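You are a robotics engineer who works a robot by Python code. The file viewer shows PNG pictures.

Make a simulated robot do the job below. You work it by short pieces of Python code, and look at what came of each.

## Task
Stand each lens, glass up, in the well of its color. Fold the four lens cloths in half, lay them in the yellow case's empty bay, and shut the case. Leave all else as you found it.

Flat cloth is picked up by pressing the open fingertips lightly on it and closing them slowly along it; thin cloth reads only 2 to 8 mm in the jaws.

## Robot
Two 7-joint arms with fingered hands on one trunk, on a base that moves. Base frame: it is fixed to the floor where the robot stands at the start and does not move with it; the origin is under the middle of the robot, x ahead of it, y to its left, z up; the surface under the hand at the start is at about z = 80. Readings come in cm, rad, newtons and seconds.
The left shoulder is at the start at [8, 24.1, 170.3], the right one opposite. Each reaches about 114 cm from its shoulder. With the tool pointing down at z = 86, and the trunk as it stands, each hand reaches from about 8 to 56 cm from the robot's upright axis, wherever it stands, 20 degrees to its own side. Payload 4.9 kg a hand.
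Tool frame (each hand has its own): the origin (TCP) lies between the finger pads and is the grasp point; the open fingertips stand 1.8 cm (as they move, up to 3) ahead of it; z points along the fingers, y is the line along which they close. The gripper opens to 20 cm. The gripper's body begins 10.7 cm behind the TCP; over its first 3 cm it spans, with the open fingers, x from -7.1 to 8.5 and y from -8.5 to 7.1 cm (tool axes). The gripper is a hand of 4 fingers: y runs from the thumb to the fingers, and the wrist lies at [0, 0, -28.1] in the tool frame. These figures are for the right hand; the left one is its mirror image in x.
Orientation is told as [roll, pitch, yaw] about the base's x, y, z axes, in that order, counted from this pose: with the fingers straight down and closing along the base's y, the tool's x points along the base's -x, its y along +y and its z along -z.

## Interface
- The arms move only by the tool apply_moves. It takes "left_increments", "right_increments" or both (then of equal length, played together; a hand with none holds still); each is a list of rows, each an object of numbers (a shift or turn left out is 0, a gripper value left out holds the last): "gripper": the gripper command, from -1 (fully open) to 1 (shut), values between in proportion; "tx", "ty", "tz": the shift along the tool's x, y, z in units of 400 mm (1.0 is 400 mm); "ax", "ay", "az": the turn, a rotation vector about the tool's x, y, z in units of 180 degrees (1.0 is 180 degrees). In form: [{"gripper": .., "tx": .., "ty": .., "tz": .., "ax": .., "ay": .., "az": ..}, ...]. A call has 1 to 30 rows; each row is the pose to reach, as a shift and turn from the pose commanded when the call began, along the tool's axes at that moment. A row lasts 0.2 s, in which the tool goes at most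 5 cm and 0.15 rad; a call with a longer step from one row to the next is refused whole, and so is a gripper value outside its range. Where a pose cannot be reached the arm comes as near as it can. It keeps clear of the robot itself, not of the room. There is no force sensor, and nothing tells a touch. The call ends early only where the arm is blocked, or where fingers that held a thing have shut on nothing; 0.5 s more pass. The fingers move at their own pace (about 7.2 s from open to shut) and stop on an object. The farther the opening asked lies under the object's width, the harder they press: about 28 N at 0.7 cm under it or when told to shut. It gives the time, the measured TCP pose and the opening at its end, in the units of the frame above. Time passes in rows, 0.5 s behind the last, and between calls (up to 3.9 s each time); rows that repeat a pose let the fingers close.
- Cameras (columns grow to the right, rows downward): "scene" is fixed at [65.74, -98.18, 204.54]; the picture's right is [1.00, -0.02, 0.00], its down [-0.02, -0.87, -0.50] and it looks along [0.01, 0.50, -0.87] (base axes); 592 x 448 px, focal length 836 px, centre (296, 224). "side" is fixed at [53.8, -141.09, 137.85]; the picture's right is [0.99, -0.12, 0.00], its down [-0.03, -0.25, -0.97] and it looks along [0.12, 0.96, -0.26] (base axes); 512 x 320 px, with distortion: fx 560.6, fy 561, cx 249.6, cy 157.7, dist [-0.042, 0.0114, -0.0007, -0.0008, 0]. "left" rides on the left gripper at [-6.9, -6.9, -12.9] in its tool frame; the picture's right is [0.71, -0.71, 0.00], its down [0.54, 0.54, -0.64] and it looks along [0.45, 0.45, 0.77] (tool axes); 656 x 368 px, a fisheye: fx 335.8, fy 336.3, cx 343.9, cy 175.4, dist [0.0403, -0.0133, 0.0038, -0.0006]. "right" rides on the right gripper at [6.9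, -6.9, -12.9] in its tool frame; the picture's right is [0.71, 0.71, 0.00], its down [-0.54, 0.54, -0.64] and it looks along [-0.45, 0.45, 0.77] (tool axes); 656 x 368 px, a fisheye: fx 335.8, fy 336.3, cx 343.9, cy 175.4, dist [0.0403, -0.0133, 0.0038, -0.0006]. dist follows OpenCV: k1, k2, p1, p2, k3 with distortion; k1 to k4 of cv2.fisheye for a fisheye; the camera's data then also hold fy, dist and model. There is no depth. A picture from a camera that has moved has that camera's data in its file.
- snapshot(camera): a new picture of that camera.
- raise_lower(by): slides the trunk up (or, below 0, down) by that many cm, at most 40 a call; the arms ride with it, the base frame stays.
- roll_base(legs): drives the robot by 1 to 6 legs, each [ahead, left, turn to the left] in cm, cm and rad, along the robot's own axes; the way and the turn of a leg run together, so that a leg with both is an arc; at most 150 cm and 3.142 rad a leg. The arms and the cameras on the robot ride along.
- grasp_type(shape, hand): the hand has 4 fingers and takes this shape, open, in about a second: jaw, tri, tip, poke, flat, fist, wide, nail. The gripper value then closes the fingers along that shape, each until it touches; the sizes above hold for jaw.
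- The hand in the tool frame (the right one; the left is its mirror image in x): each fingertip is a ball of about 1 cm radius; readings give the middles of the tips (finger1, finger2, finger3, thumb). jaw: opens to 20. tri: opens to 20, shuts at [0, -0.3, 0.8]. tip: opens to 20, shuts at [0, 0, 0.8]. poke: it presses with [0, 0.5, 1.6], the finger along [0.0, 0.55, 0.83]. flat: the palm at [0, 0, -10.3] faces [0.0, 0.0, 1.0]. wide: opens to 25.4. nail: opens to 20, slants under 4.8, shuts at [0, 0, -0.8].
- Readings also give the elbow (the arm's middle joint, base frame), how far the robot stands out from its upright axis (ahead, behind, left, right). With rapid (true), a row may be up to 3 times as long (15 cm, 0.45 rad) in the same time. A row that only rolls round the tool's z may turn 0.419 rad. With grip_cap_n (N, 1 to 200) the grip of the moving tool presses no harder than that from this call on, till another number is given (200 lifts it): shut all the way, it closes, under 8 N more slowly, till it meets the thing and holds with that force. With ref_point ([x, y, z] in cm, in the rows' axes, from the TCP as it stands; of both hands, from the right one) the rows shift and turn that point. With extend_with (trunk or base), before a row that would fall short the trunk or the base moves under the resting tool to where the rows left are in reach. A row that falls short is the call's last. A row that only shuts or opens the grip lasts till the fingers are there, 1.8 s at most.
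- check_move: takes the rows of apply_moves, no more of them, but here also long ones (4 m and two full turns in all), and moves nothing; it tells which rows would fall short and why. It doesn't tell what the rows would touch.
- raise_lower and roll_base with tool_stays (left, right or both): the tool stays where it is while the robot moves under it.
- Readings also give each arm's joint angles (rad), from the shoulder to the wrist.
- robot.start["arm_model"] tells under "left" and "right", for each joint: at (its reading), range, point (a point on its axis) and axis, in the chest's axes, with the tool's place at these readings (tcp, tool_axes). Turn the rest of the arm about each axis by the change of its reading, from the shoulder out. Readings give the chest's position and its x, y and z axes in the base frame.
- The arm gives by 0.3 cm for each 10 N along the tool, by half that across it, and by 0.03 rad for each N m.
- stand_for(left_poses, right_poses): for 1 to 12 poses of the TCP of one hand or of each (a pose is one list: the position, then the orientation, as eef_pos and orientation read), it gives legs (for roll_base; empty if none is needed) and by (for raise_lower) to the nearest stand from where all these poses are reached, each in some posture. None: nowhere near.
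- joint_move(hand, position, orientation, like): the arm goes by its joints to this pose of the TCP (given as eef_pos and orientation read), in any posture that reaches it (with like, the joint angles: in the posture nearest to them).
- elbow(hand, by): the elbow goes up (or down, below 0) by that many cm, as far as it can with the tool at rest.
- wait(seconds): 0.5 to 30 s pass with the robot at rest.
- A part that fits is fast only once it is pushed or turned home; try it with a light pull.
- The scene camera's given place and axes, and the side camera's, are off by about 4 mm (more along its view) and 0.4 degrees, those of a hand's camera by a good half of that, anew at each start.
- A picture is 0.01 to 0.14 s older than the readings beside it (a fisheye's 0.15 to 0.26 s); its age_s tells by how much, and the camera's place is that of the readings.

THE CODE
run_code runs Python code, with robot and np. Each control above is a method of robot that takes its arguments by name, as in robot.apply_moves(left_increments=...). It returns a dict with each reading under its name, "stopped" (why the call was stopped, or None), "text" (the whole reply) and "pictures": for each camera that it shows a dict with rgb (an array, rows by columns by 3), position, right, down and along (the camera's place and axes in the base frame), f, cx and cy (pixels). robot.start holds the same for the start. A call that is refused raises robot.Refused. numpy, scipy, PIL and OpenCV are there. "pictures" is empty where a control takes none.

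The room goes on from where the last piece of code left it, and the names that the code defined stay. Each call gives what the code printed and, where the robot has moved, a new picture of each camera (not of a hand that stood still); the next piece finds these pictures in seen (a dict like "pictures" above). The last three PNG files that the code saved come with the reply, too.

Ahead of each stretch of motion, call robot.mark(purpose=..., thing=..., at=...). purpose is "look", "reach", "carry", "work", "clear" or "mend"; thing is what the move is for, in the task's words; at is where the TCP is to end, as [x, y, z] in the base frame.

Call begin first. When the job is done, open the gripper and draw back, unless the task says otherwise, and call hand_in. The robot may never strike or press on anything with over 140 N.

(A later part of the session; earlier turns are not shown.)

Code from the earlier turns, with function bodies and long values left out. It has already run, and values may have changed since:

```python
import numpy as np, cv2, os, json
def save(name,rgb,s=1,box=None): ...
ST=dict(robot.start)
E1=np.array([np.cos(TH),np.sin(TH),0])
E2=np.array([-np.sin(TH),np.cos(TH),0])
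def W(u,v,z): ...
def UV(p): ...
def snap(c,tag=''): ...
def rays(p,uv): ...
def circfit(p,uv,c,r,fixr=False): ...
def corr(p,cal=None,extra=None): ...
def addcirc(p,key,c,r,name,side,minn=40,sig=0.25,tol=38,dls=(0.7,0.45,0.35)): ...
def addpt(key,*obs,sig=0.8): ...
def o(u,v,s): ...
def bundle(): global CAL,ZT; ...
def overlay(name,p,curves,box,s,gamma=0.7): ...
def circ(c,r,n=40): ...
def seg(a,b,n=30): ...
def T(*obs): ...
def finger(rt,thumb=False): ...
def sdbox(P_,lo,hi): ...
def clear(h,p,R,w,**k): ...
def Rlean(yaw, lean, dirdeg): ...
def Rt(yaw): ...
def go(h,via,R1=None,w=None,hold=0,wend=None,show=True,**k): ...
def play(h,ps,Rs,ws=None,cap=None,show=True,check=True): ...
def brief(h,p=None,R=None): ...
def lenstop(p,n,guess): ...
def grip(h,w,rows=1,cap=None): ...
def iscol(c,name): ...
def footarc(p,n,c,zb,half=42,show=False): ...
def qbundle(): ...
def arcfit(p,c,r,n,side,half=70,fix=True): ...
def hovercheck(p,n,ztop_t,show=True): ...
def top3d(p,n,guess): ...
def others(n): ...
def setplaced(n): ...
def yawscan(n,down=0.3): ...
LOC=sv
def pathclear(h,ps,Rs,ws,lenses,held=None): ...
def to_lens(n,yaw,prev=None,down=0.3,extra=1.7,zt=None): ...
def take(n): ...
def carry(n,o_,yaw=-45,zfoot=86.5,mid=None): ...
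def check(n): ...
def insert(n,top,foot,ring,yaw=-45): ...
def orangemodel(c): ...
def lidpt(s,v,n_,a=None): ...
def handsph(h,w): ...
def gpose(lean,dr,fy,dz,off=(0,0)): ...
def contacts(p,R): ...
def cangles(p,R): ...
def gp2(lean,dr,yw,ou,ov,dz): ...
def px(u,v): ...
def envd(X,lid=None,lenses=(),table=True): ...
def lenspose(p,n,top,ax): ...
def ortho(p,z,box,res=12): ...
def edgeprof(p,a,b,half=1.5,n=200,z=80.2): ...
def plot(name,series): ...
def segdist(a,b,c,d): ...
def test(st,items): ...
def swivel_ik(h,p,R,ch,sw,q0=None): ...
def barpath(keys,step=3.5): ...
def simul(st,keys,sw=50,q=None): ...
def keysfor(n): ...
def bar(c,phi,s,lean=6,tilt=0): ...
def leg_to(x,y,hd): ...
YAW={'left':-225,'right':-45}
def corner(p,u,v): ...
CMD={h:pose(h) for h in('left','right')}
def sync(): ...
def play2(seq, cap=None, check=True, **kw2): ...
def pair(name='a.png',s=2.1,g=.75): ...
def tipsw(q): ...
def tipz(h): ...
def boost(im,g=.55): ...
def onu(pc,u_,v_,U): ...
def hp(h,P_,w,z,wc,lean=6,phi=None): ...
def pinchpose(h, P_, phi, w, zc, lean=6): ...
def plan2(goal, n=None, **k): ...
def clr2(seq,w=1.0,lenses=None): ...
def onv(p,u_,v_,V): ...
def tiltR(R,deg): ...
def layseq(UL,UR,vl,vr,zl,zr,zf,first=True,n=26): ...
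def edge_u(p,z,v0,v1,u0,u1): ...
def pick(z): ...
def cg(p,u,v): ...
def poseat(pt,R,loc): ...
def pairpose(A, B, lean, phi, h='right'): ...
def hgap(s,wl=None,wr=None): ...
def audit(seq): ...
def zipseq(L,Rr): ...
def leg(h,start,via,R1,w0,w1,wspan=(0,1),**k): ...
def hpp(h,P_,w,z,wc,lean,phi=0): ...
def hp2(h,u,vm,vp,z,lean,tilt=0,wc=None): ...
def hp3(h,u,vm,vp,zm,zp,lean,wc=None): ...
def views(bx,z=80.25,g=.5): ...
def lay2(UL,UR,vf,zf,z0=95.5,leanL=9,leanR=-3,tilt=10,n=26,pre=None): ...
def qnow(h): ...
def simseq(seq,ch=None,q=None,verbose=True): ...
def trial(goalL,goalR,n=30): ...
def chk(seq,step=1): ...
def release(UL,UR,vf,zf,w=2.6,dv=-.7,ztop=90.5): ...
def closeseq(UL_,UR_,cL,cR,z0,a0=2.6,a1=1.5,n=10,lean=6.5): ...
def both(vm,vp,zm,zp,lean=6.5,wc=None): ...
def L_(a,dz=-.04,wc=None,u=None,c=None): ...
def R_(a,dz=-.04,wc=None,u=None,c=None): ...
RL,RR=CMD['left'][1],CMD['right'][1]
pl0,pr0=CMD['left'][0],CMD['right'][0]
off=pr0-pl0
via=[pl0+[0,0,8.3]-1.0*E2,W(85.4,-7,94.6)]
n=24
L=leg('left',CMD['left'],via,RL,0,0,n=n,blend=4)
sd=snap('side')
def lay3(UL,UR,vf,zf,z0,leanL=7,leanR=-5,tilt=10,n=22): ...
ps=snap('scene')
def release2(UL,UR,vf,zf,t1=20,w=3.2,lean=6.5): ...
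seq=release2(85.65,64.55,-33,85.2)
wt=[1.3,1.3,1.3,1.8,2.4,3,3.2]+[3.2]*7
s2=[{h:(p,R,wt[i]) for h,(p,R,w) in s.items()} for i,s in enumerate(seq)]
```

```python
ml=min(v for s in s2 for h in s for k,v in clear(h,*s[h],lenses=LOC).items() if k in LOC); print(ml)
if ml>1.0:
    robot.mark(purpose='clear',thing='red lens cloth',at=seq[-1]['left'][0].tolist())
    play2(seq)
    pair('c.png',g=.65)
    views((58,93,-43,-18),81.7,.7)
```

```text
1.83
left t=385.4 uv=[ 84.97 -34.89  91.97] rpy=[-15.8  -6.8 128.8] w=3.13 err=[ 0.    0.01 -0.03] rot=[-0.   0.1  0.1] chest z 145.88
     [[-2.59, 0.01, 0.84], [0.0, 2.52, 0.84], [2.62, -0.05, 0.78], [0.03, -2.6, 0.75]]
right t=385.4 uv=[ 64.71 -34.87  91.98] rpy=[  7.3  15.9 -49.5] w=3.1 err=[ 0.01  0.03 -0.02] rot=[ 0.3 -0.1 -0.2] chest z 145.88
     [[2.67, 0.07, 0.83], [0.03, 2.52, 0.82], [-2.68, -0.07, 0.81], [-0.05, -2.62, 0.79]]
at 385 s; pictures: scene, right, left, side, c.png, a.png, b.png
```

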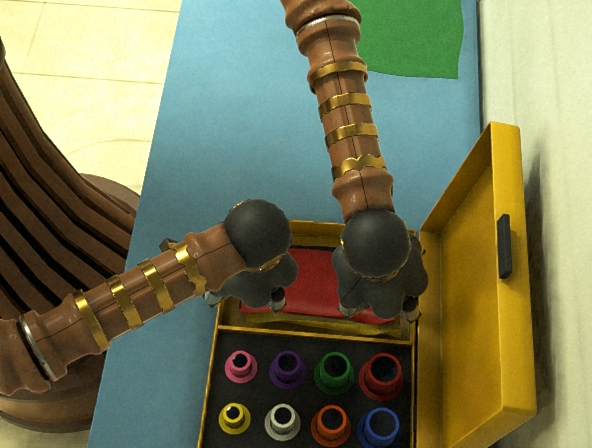

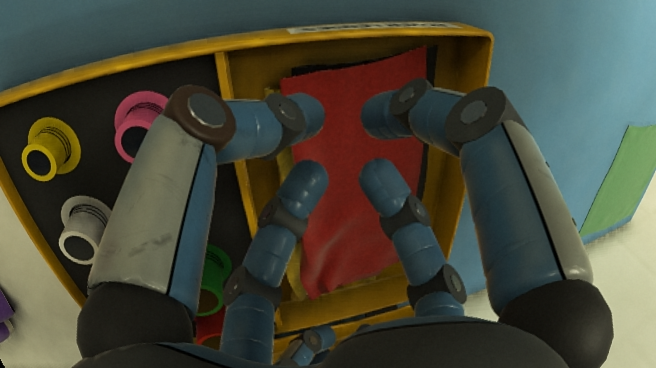

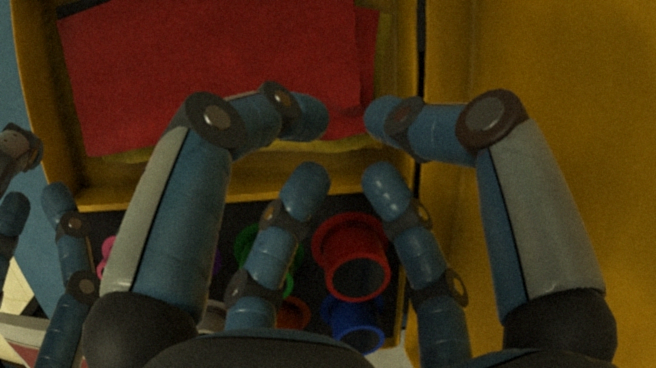

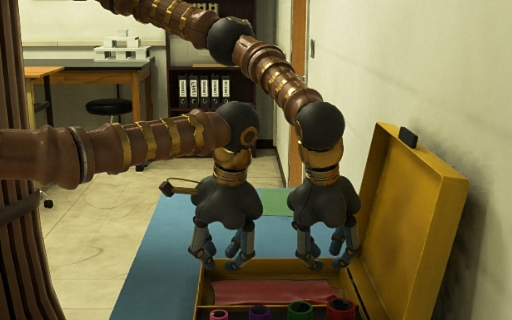

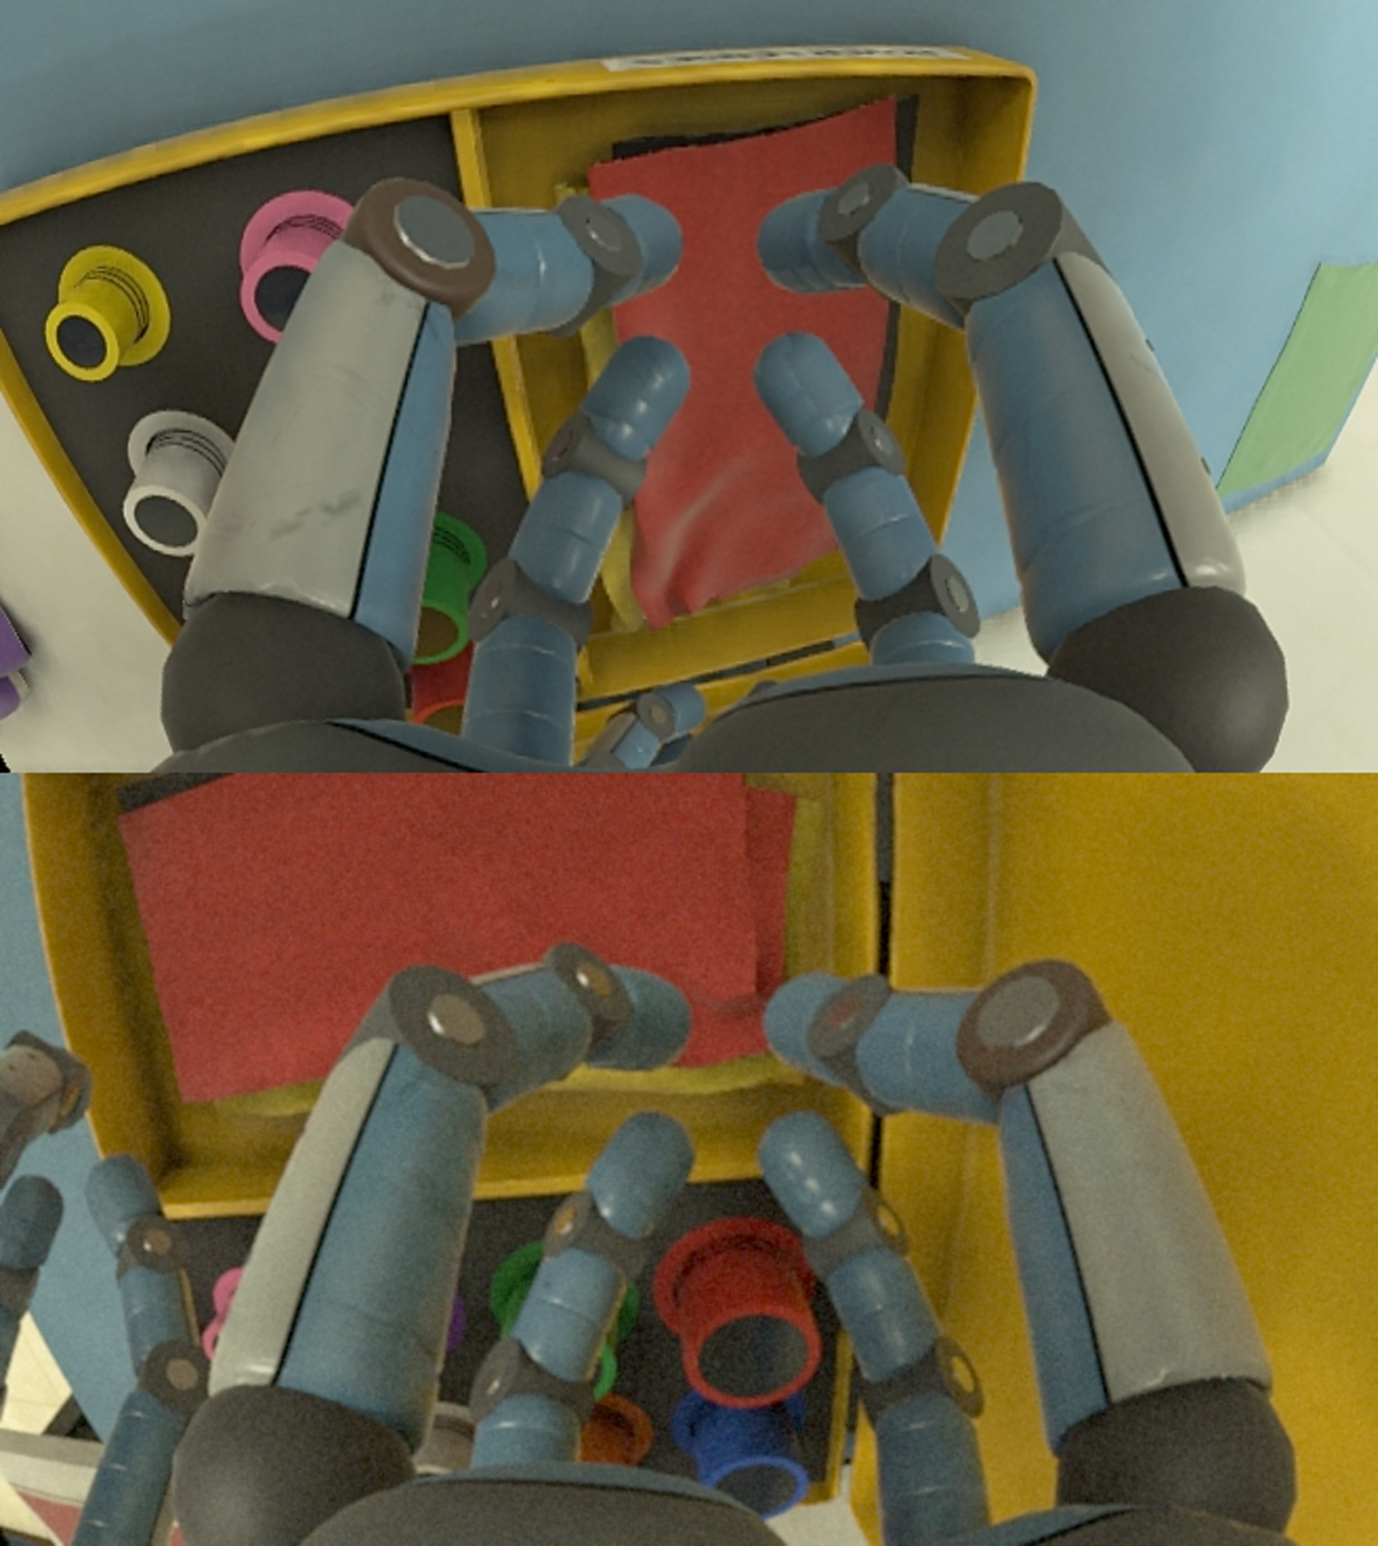

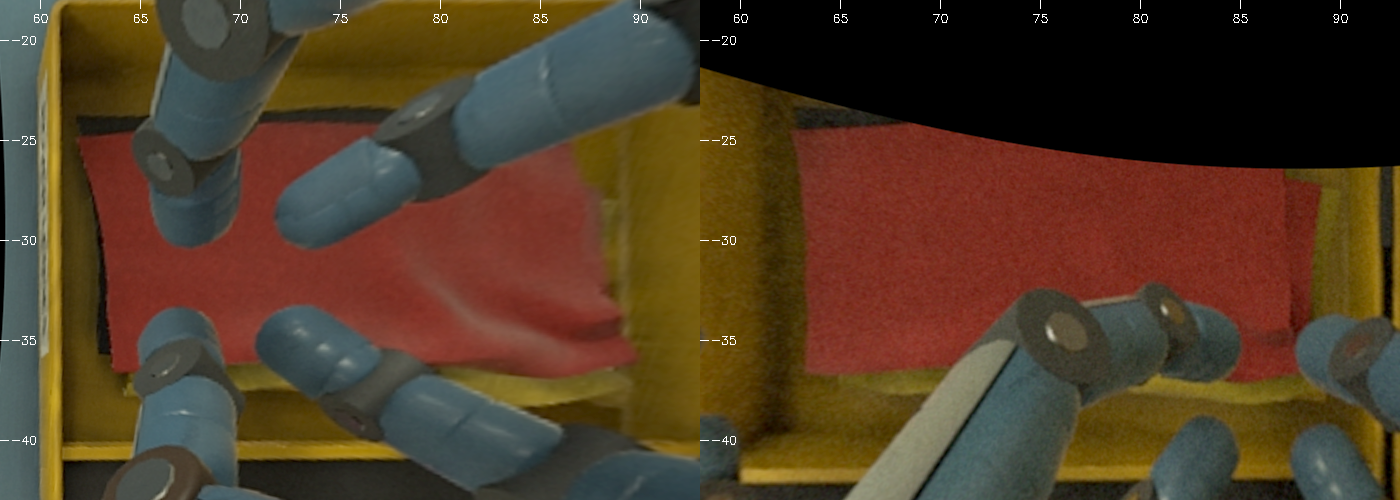

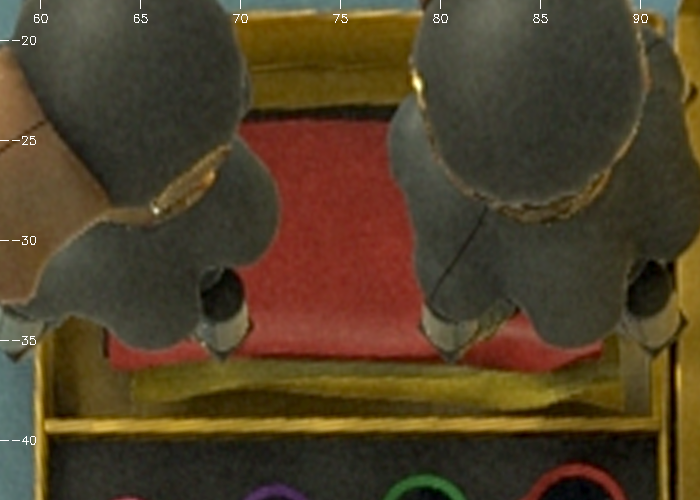

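```python
def dragpose(u,v,z,w,rot=0):
    R=tiltR(Rlean(-225+rot,0,180),8); a=(w/2+1)*.7071
    d=Rt(-225+rot).T@(-(np.cos(np.radians(rot))*E2-np.sin(np.radians(rot))*E1))
    return (W(u,v,z)-R@(a*d+np.array([0,0,.8])),R,w)
wd=8.75
d0=dragpose(83.1,19.6,81.02,wd,-2.2); d1=dragpose(72.4,-10.6,81.02,wd,0)
print(UV(d0[0]),UV(d1[0]))
n=21
L=leg('left',CMD['left'],[W(84.7,-27,93),W(84,-8,93),d0[0]+[0,0,6]-3*E2,d0[0]+[0,0,.8]],d0[1],3.2,wd,wspan=(.35,.9),n=n,rspan=(.1,.8),blend=[4,10,4])
L+=[(d0[0]+[0,0,.2],d0[1],wd),d0,d0]
nl=len(L)
L+=leg('left',d0,[d1[0]],d1[1],wd,wd,n=22)
rw=(W(50,-6,90),Rlean(-45,0,180))
Rr=leg('right',CMD['right'],[W(62,-27,93),W(54,-16,93),rw[0]],rw[1],3.2,wd,wspan=(.4,1),n=nl,blend=5)
seq=zipseq(L,Rr); audit(seq); simseq(seq[:nl]); simseq(seq); print(chk(seq,2))
```

```text
[83.24589911 23.24956209 82.34077456] [72.4        -6.94766377 82.34116444]
left (-0.05, 'table', 22) | right (5.66, 'case', 0) | hands 4.0 0 rows 46 step 3.64 0.016
err {'left': np.float64(0.0), 'right': np.float64(0.0)} gap 13.1 lim {'left': np.float64(0.41), 'right': np.float64(0.28)}
   left [ 1.29  1.2  -2.01  1.59  1.05 -1.28 -1.55] elbow [ 55.  44. 128.] shoulder [ 28.  13. 146.]
   right [ 0.23  0.81 -1.75  1.98  0.8  -1.73  0.65] elbow [ 41. -46. 114.] shoulder [ 12. -33. 146.]
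err {'left': np.float64(0.0), 'right': np.float64(0.0)} gap 13.1 lim {'left': np.float64(0.41), 'right': np.float64(0.28)}
   left [ 0.86  1.   -1.92  1.75  0.91 -1.52 -0.96] elbow [ 62.  28. 120.] shoulder [ 28.  13. 146.]
   right [ 0.23  0.81 -1.75  1.98  0.8  -1.73  0.65] elbow [ 41. -46. 114.] shoulder [ 12. -33. 146.]
every row is in reach
left fingertips at the last pose, as now bent (base frame): [[69.6, -12.7, 81.8], [69.3, -16.3, 81.3], [72.9, -16.7, 81.3], [73.3, -13.1, 81.8]]
right fingertips at the last pose, as now bent (base frame): [[47.5, -9.4, 89.2], [51.0, -9.9, 89.2], [50.7, -13.5, 89.2], [47.0, -13.0, 89.2]]
at 385 s; pictures: scene, side
```

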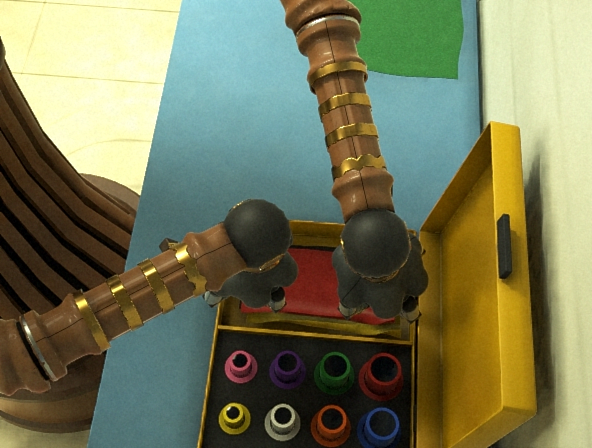

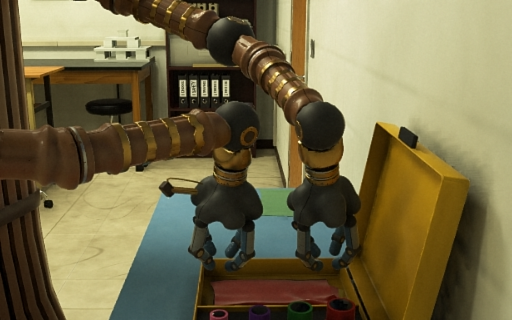

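```python
d0=dragpose(83.3,20.3,80.99,wd,-2.2); d1=dragpose(72.5,-9.9,80.99,wd,0)
L=leg('left',CMD['left'],[W(84.7,-27,93),W(84,-8,93),d0[0]+[0,0,6]-3*E2,d0[0]+[0,0,.8]],d0[1],3.2,wd,wspan=(.35,.9),n=21,rspan=(.1,.8),blend=[4,10,4])
L+=[(d0[0]+[0,0,.2],d0[1],wd),d0,d0]
nl=len(L)
L+=leg('left',d0,[d1[0]],d1[1],wd,wd,n=22)
nd=len(L)
Rr=leg('right',CMD['right'],[W(62,-27,93),W(54,-16,93),rw[0]],rw[1],3.2,wd,wspan=(.4,1),n=nl,blend=5)
Rr+=[Rr[-1]]*(nd-len(Rr))
gl=hp3('left',85.8,-.5-3.8,-.5+3.8,83.0,83.0,6.5); gr=hp3('right',65.7,-.5-3.8,-.5+3.8,83.0,83.0,-6.5)
L+=[d1,(d1[0]+[0,0,.6],d1[1],wd)]; Rr+=[Rr[-1]]*2
L+=leg('left',L[-1],[d1[0]+[0,0,3.5],gl[0]+[0,0,2],gl[0]],gl[1],wd,gl[2],n=11,blend=2)
Rr+=leg('right',Rr[-1],[gr[0]+[0,0,2.5],gr[0]],gr[1],wd,gr[2],n=11,blend=2)
seq=zipseq(L,Rr); audit(seq)
robot.mark(purpose='reach',thing='green lens cloth',at=d0[0].tolist())
play2(seq[:nl-1],cap=3)
robot.mark(purpose='work',thing='green lens cloth',at=d1[0].tolist())
play2(seq[nl-1:nd+1])
robot.mark(purpose='reach',thing='green lens cloth',at=gl[0].tolist())
play2(seq[nd+1:])
bx=(58,96,-19,16); views(bx,g=.7)
```

```text
left (-0.08, 'table', 22) | right (1.95, 'table', 58) | hands 4.0 0 rows 59 step 3.68 0.02
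left t=391.1 uv=[83.59 24.19 82.51] rpy=[ -5.3  -5.6 126.5] w=8.67 err=[0.14 0.24 0.2 ] rot=[-0.3 -0.  -0.3] chest z 145.92
     [[-5.4, 0.01, 0.86], [-0.05, 5.26, 0.82], [5.24, 0.02, 0.82], [0.0, -5.4, 0.81]]
right t=391.1 uv=[50.14 -6.25 90.11] rpy=[  0.    0.2 -51.4] w=8.21 err=[0.03 0.02 0.03] rot=[-0.   0.1 -0.1] chest z 145.92
     [[5.1, -0.03, 0.85], [-0.06, 5.09, 0.86], [-5.19, 0.01, 0.81], [-0.04, -5.21, 0.75]]
left t=396.0 uv=[72.69 -5.82 82.48] rpy=[ -5.6  -5.5 128.7] w=8.64 err=[0.19 0.43 0.17] rot=[-0.2 -0.  -0.3] chest z 145.9
     [[-5.4, 0.01, 0.86], [-0.03, 5.17, 0.82], [5.46, -0.02, 0.85], [0.0, -5.4, 0.81]]
right t=396.0 uv=[50.05 -5.98 90.06] rpy=[ -0.1   0.1 -51.4] w=8.61 err=[0.05 0.02 0.06] rot=[ 0.   0.2 -0.1] chest z 145.9
     [[5.31, 0.02, 0.86], [-0.01, 5.38, 0.85], [-5.39, 0.0, 0.93], [-0.02, -5.46, 0.79]]
left t=399.6 uv=[89.53 -0.5  84.25] rpy=[ -4.4   4.6 128.7] w=8.69 err=[0.04 0.   0.02] rot=[-0.1  0.2  0.2] chest z 145.85
     [[-5.4, 0.01, 0.86], [0.0, 5.4, 0.79], [5.46, -0.02, 0.85], [0.0, -5.4, 0.81]]
right t=399.6 uv=[62.09 -0.47 84.32] rpy=[ -4.5   4.7 -51.4] w=8.61 err=[0.07 0.03 0.09] rot=[ 0.2 -0.   0.1] chest z 145.85
     [[5.31, 0.02, 0.86], [-0.01, 5.38, 0.85], [-5.39, 0.0, 0.93], [-0.02, -5.46, 0.79]]
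at 400 s; pictures: scene, right, left, side, a.png, b.png
```

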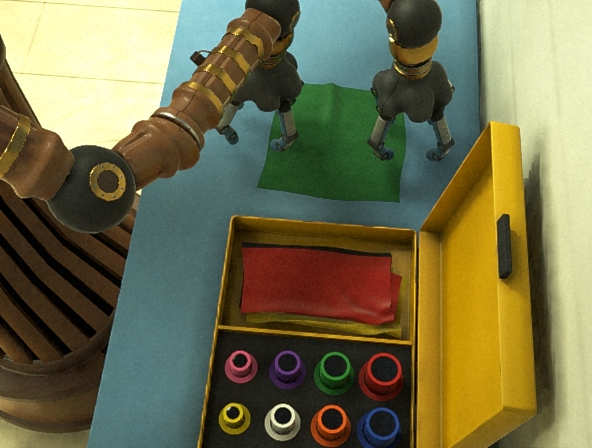

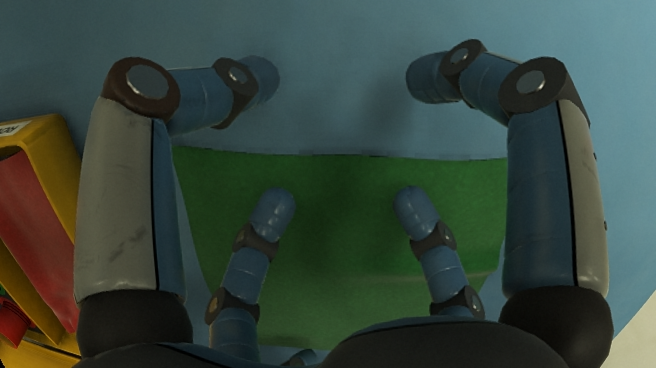

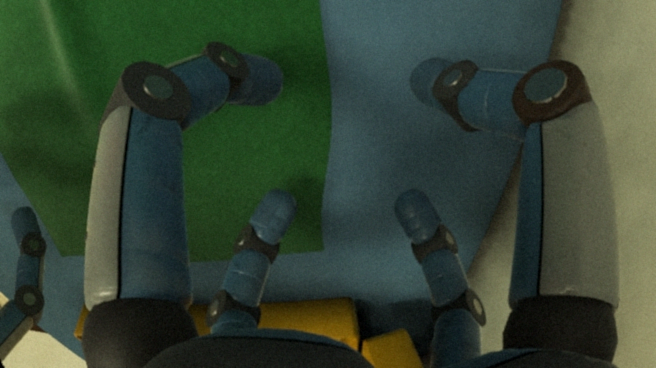

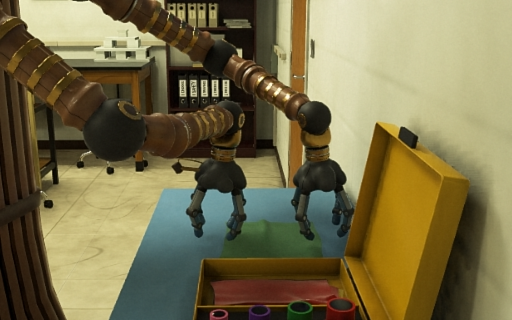

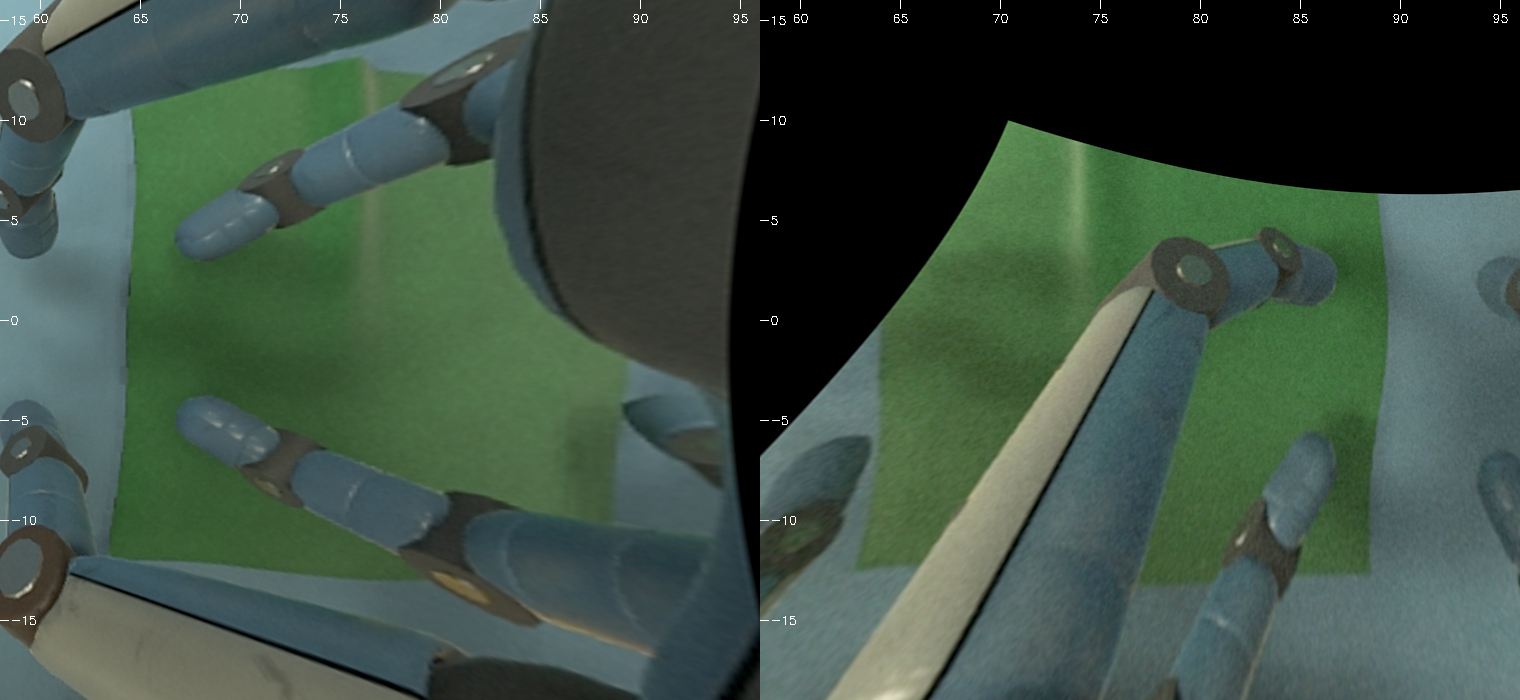

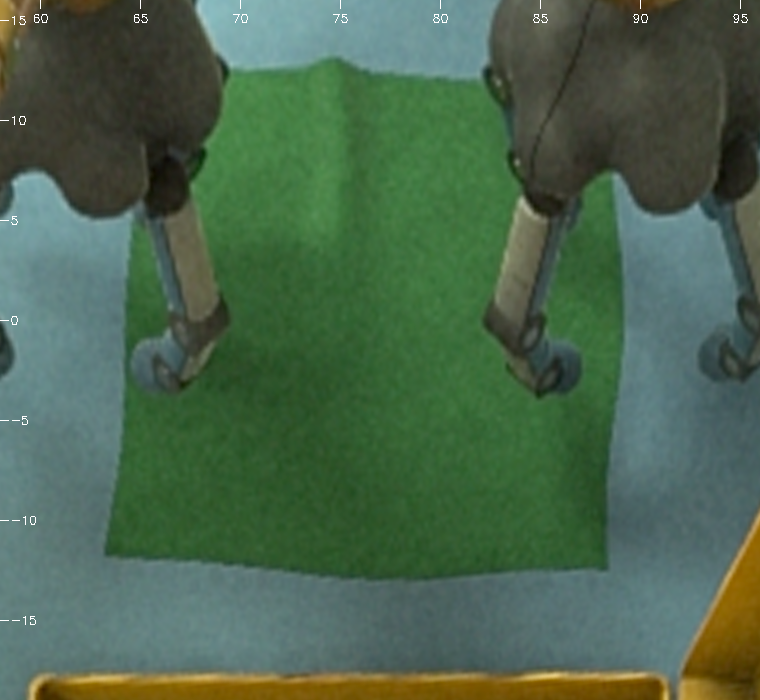

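```python
UL_,UR_=86.6,66.9; cL,cR=-.1,.6
Ls=[];Rs=[]
for f,dz in ((.4,1.6),(.8,1.1),(1,.55),(1,.15),(1,-.04),(1,-.04)):
    L_(3.8,dz,u=85.8+(UL_-85.8)*f,c=-.5+(cL+.5)*f); R_(3.8,dz,u=65.7+(UR_-65.7)*f,c=-.5+(cR+.5)*f)
for i in range(1,11): L_(3.8-1.2*i/10); R_(3.8-1.2*i/10)
seq=zipseq(Ls,Rs); audit(seq)
robot.mark(purpose='reach',thing='green lens cloth',at=seq[-1]['left'][0].tolist())
play2(seq,cap=3); print(tipz('left'),tipz('right'))
views(bx,g=.6); pair('c.png',g=.6)
```

```text
left (-0.03, 'table', 4) | right (-0.06, 'table', 4) | hands 8.3 15 rows 16 step 0.82 0.0
left t=403.2 uv=[89.11 -0.12 82.12] rpy=[ -4.4   4.5 128.7] w=5.54 err=[ 0.02 -0.02  0.01] rot=[-0.1  0.2  0.2] chest z 145.97
     [[-3.69, -0.16, 0.71], [-0.04, 3.51, 0.7], [3.26, -0.05, 0.59], [-0.01, -3.41, 0.67]]
right t=403.2 uv=[64.48  0.66 82.17] rpy=[ -4.4   4.7 -51.4] w=5.59 err=[0.07 0.06 0.09] rot=[ 0.2 -0.1  0.1] chest z 145.97
     [[3.49, 0.01, 0.67], [0.03, 3.58, 0.75], [-3.65, 0.03, 0.73], [0.0, -3.6, 0.74]]
[[86.7, 2.59, 81.14], [86.7, -2.58, 81.15], [91.51, -2.39, 81.79], [91.57, 2.3, 81.71]] [[61.95, 3.13, 81.79], [66.88, 3.22, 81.15], [66.98, -1.89, 81.14], [61.87, -1.89, 81.71]]
at 403 s; pictures: scene, right, left, side, a.png, b.png, c.png
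```

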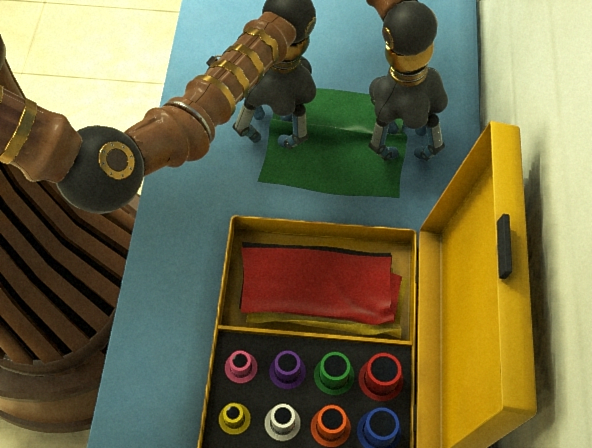

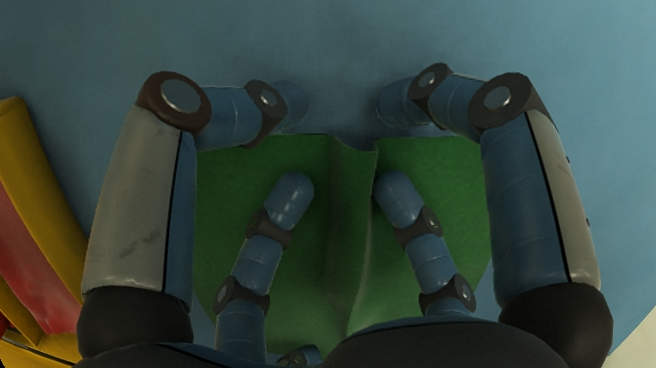

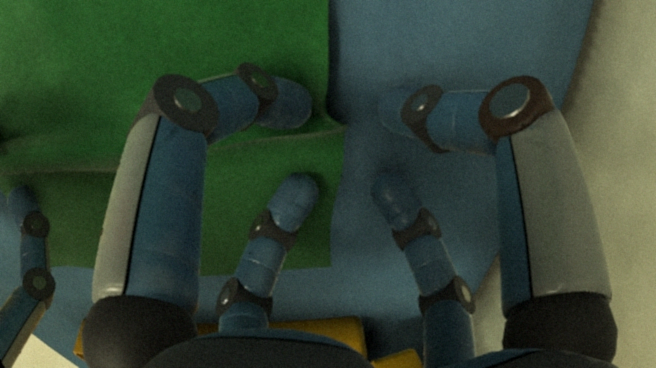

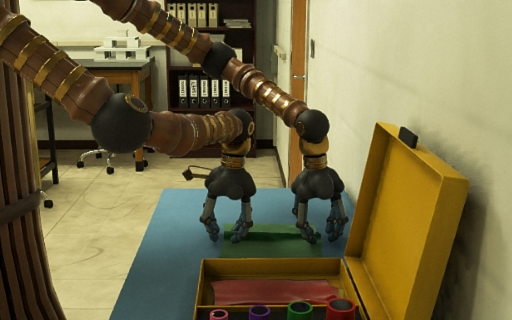

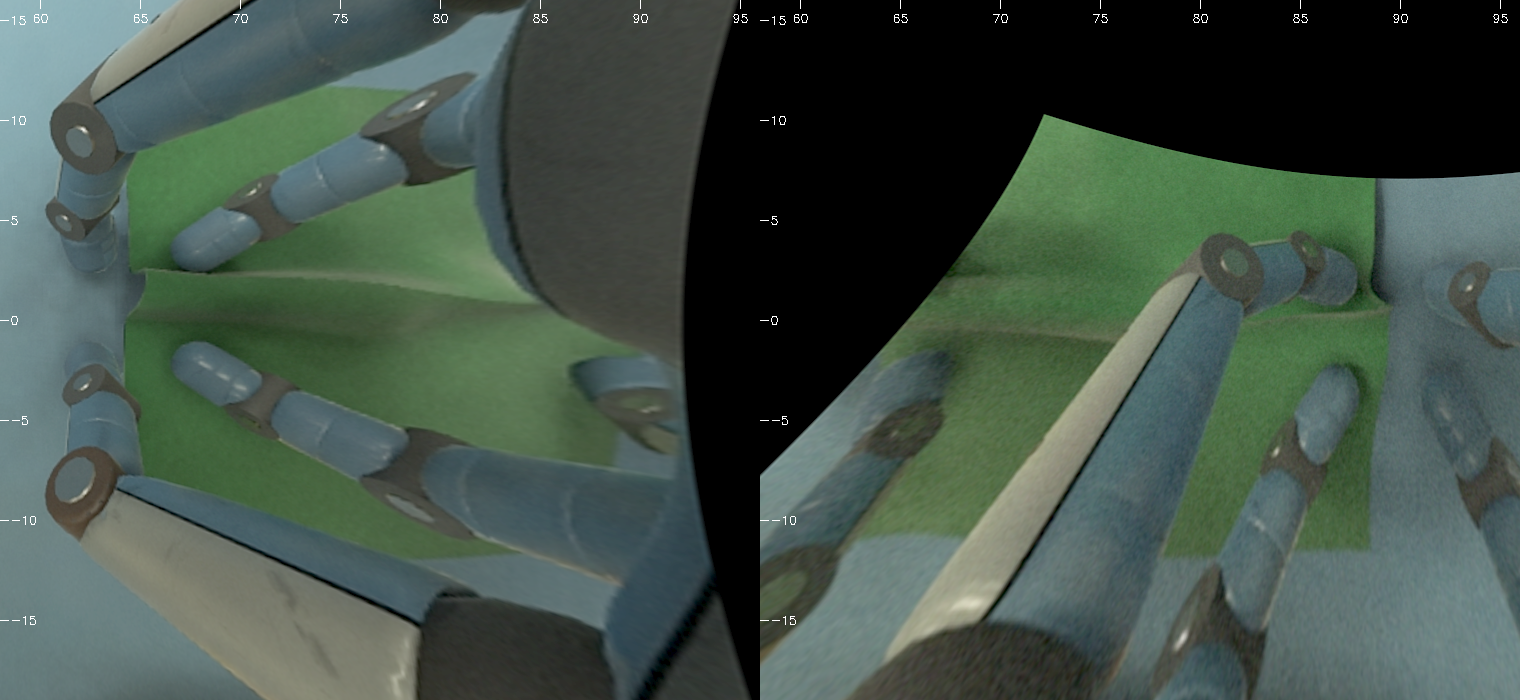

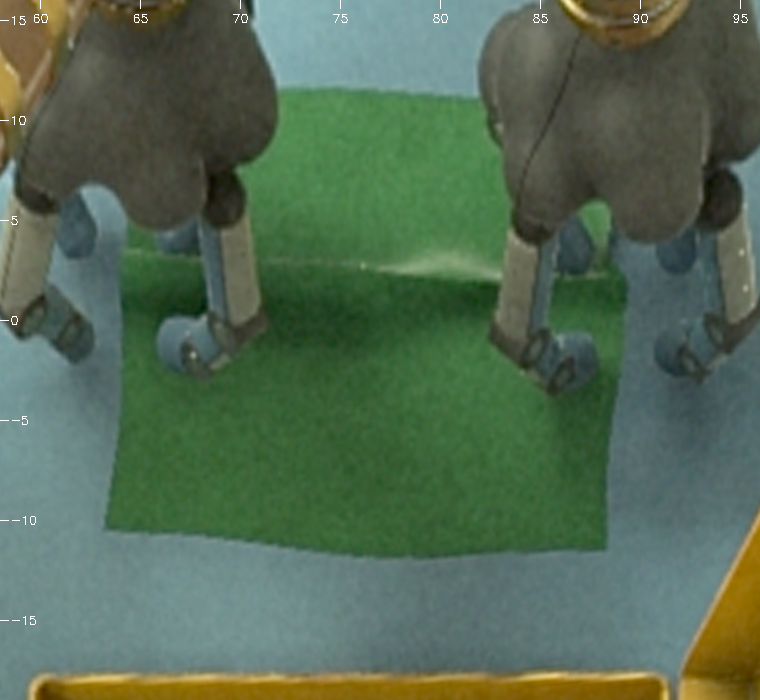

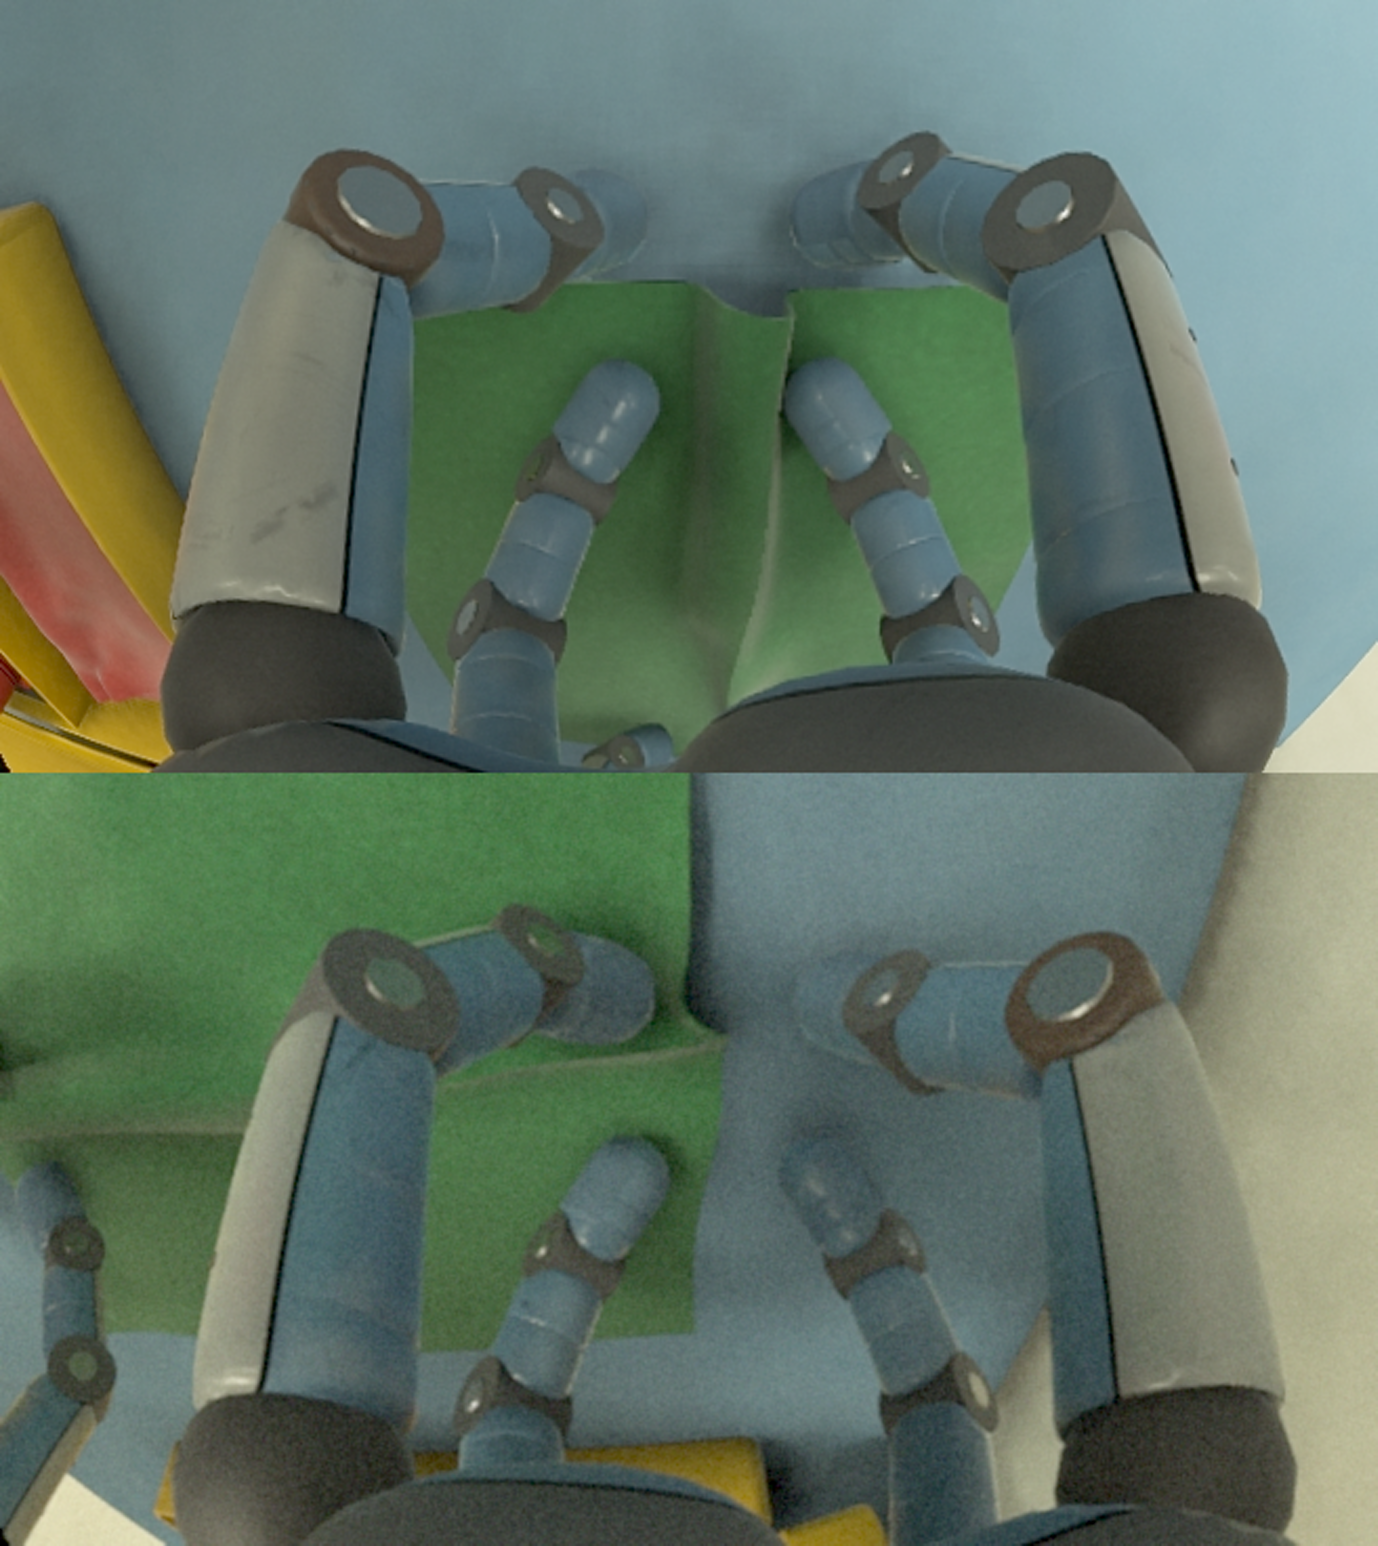

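```python
Ls=[];Rs=[]
n=10
for i in range(1,n+1):
    f=i/n; L_(2.6-1.15*f,-.04+.06*f,c=cL+.5*f); R_(2.6-1.15*f,-.04+.06*f,c=cR+.5*f)
for a,wc,dz in ((1.35,1.65,.03),(1.27,1.2,.05),(1.2,.5,.07),(1.15,0,.1),(1.1,0,.13),(1.1,0,.2)):
    L_(a,dz,wc,c=cL+.5); R_(a,dz,wc,c=cR+.5)
for dz in (.5,1.1,2,3.1,4):
    L_(1.1,dz,0,c=cL+.5); R_(1.1,dz,0,c=cR+.5-.1*dz)
seq=zipseq(Ls,Rs); audit(seq)
robot.mark(purpose='work',thing='green lens cloth',at=seq[-1]['left'][0].tolist())
play2(seq,cap=3); print(tipz('left'),tipz('right'))
views(bx,g=.6); pair('c.png',g=.6)
```

```text
left (-0.02, 'table', 0) | right (-0.05, 'table', 0) | hands 5.3 20 rows 21 step 1.11 0
left t=408.4 uv=[87.65  0.38 85.99] rpy=[ -4.4   4.6 128.7] w=2.0 err=[ 0.05 -0.02  0.01] rot=[-0.1  0.2  0.2] chest z 146.01
     [[-1.71, 0.01, 0.66], [-0.02, 1.46, 0.63], [1.52, -0.02, 0.58], [0.0, -1.67, 0.72]]
right t=408.4 uv=[65.9   0.7  86.01] rpy=[ -4.4   4.7 -51.4] w=2.32 err=[ 0.   -0.    0.06] rot=[ 0.2 -0.1  0.1] chest z 146.01
     [[1.69, -0.01, 0.62], [-0.01, 1.79, 0.73], [-1.81, -0.03, 0.59], [0.11, -1.79, 0.65]]
[[86.51, 1.58, 85.2], [86.68, -0.64, 85.25], [88.8, -0.68, 85.54], [88.9, 1.56, 85.4]] [[64.64, 1.88, 85.53], [67.08, 1.96, 85.15], [67.09, -0.6, 85.28], [64.5, -0.49, 85.51]]
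at 409 s; pictures: scene, right, left, side, a.png, b.png, c.png
```

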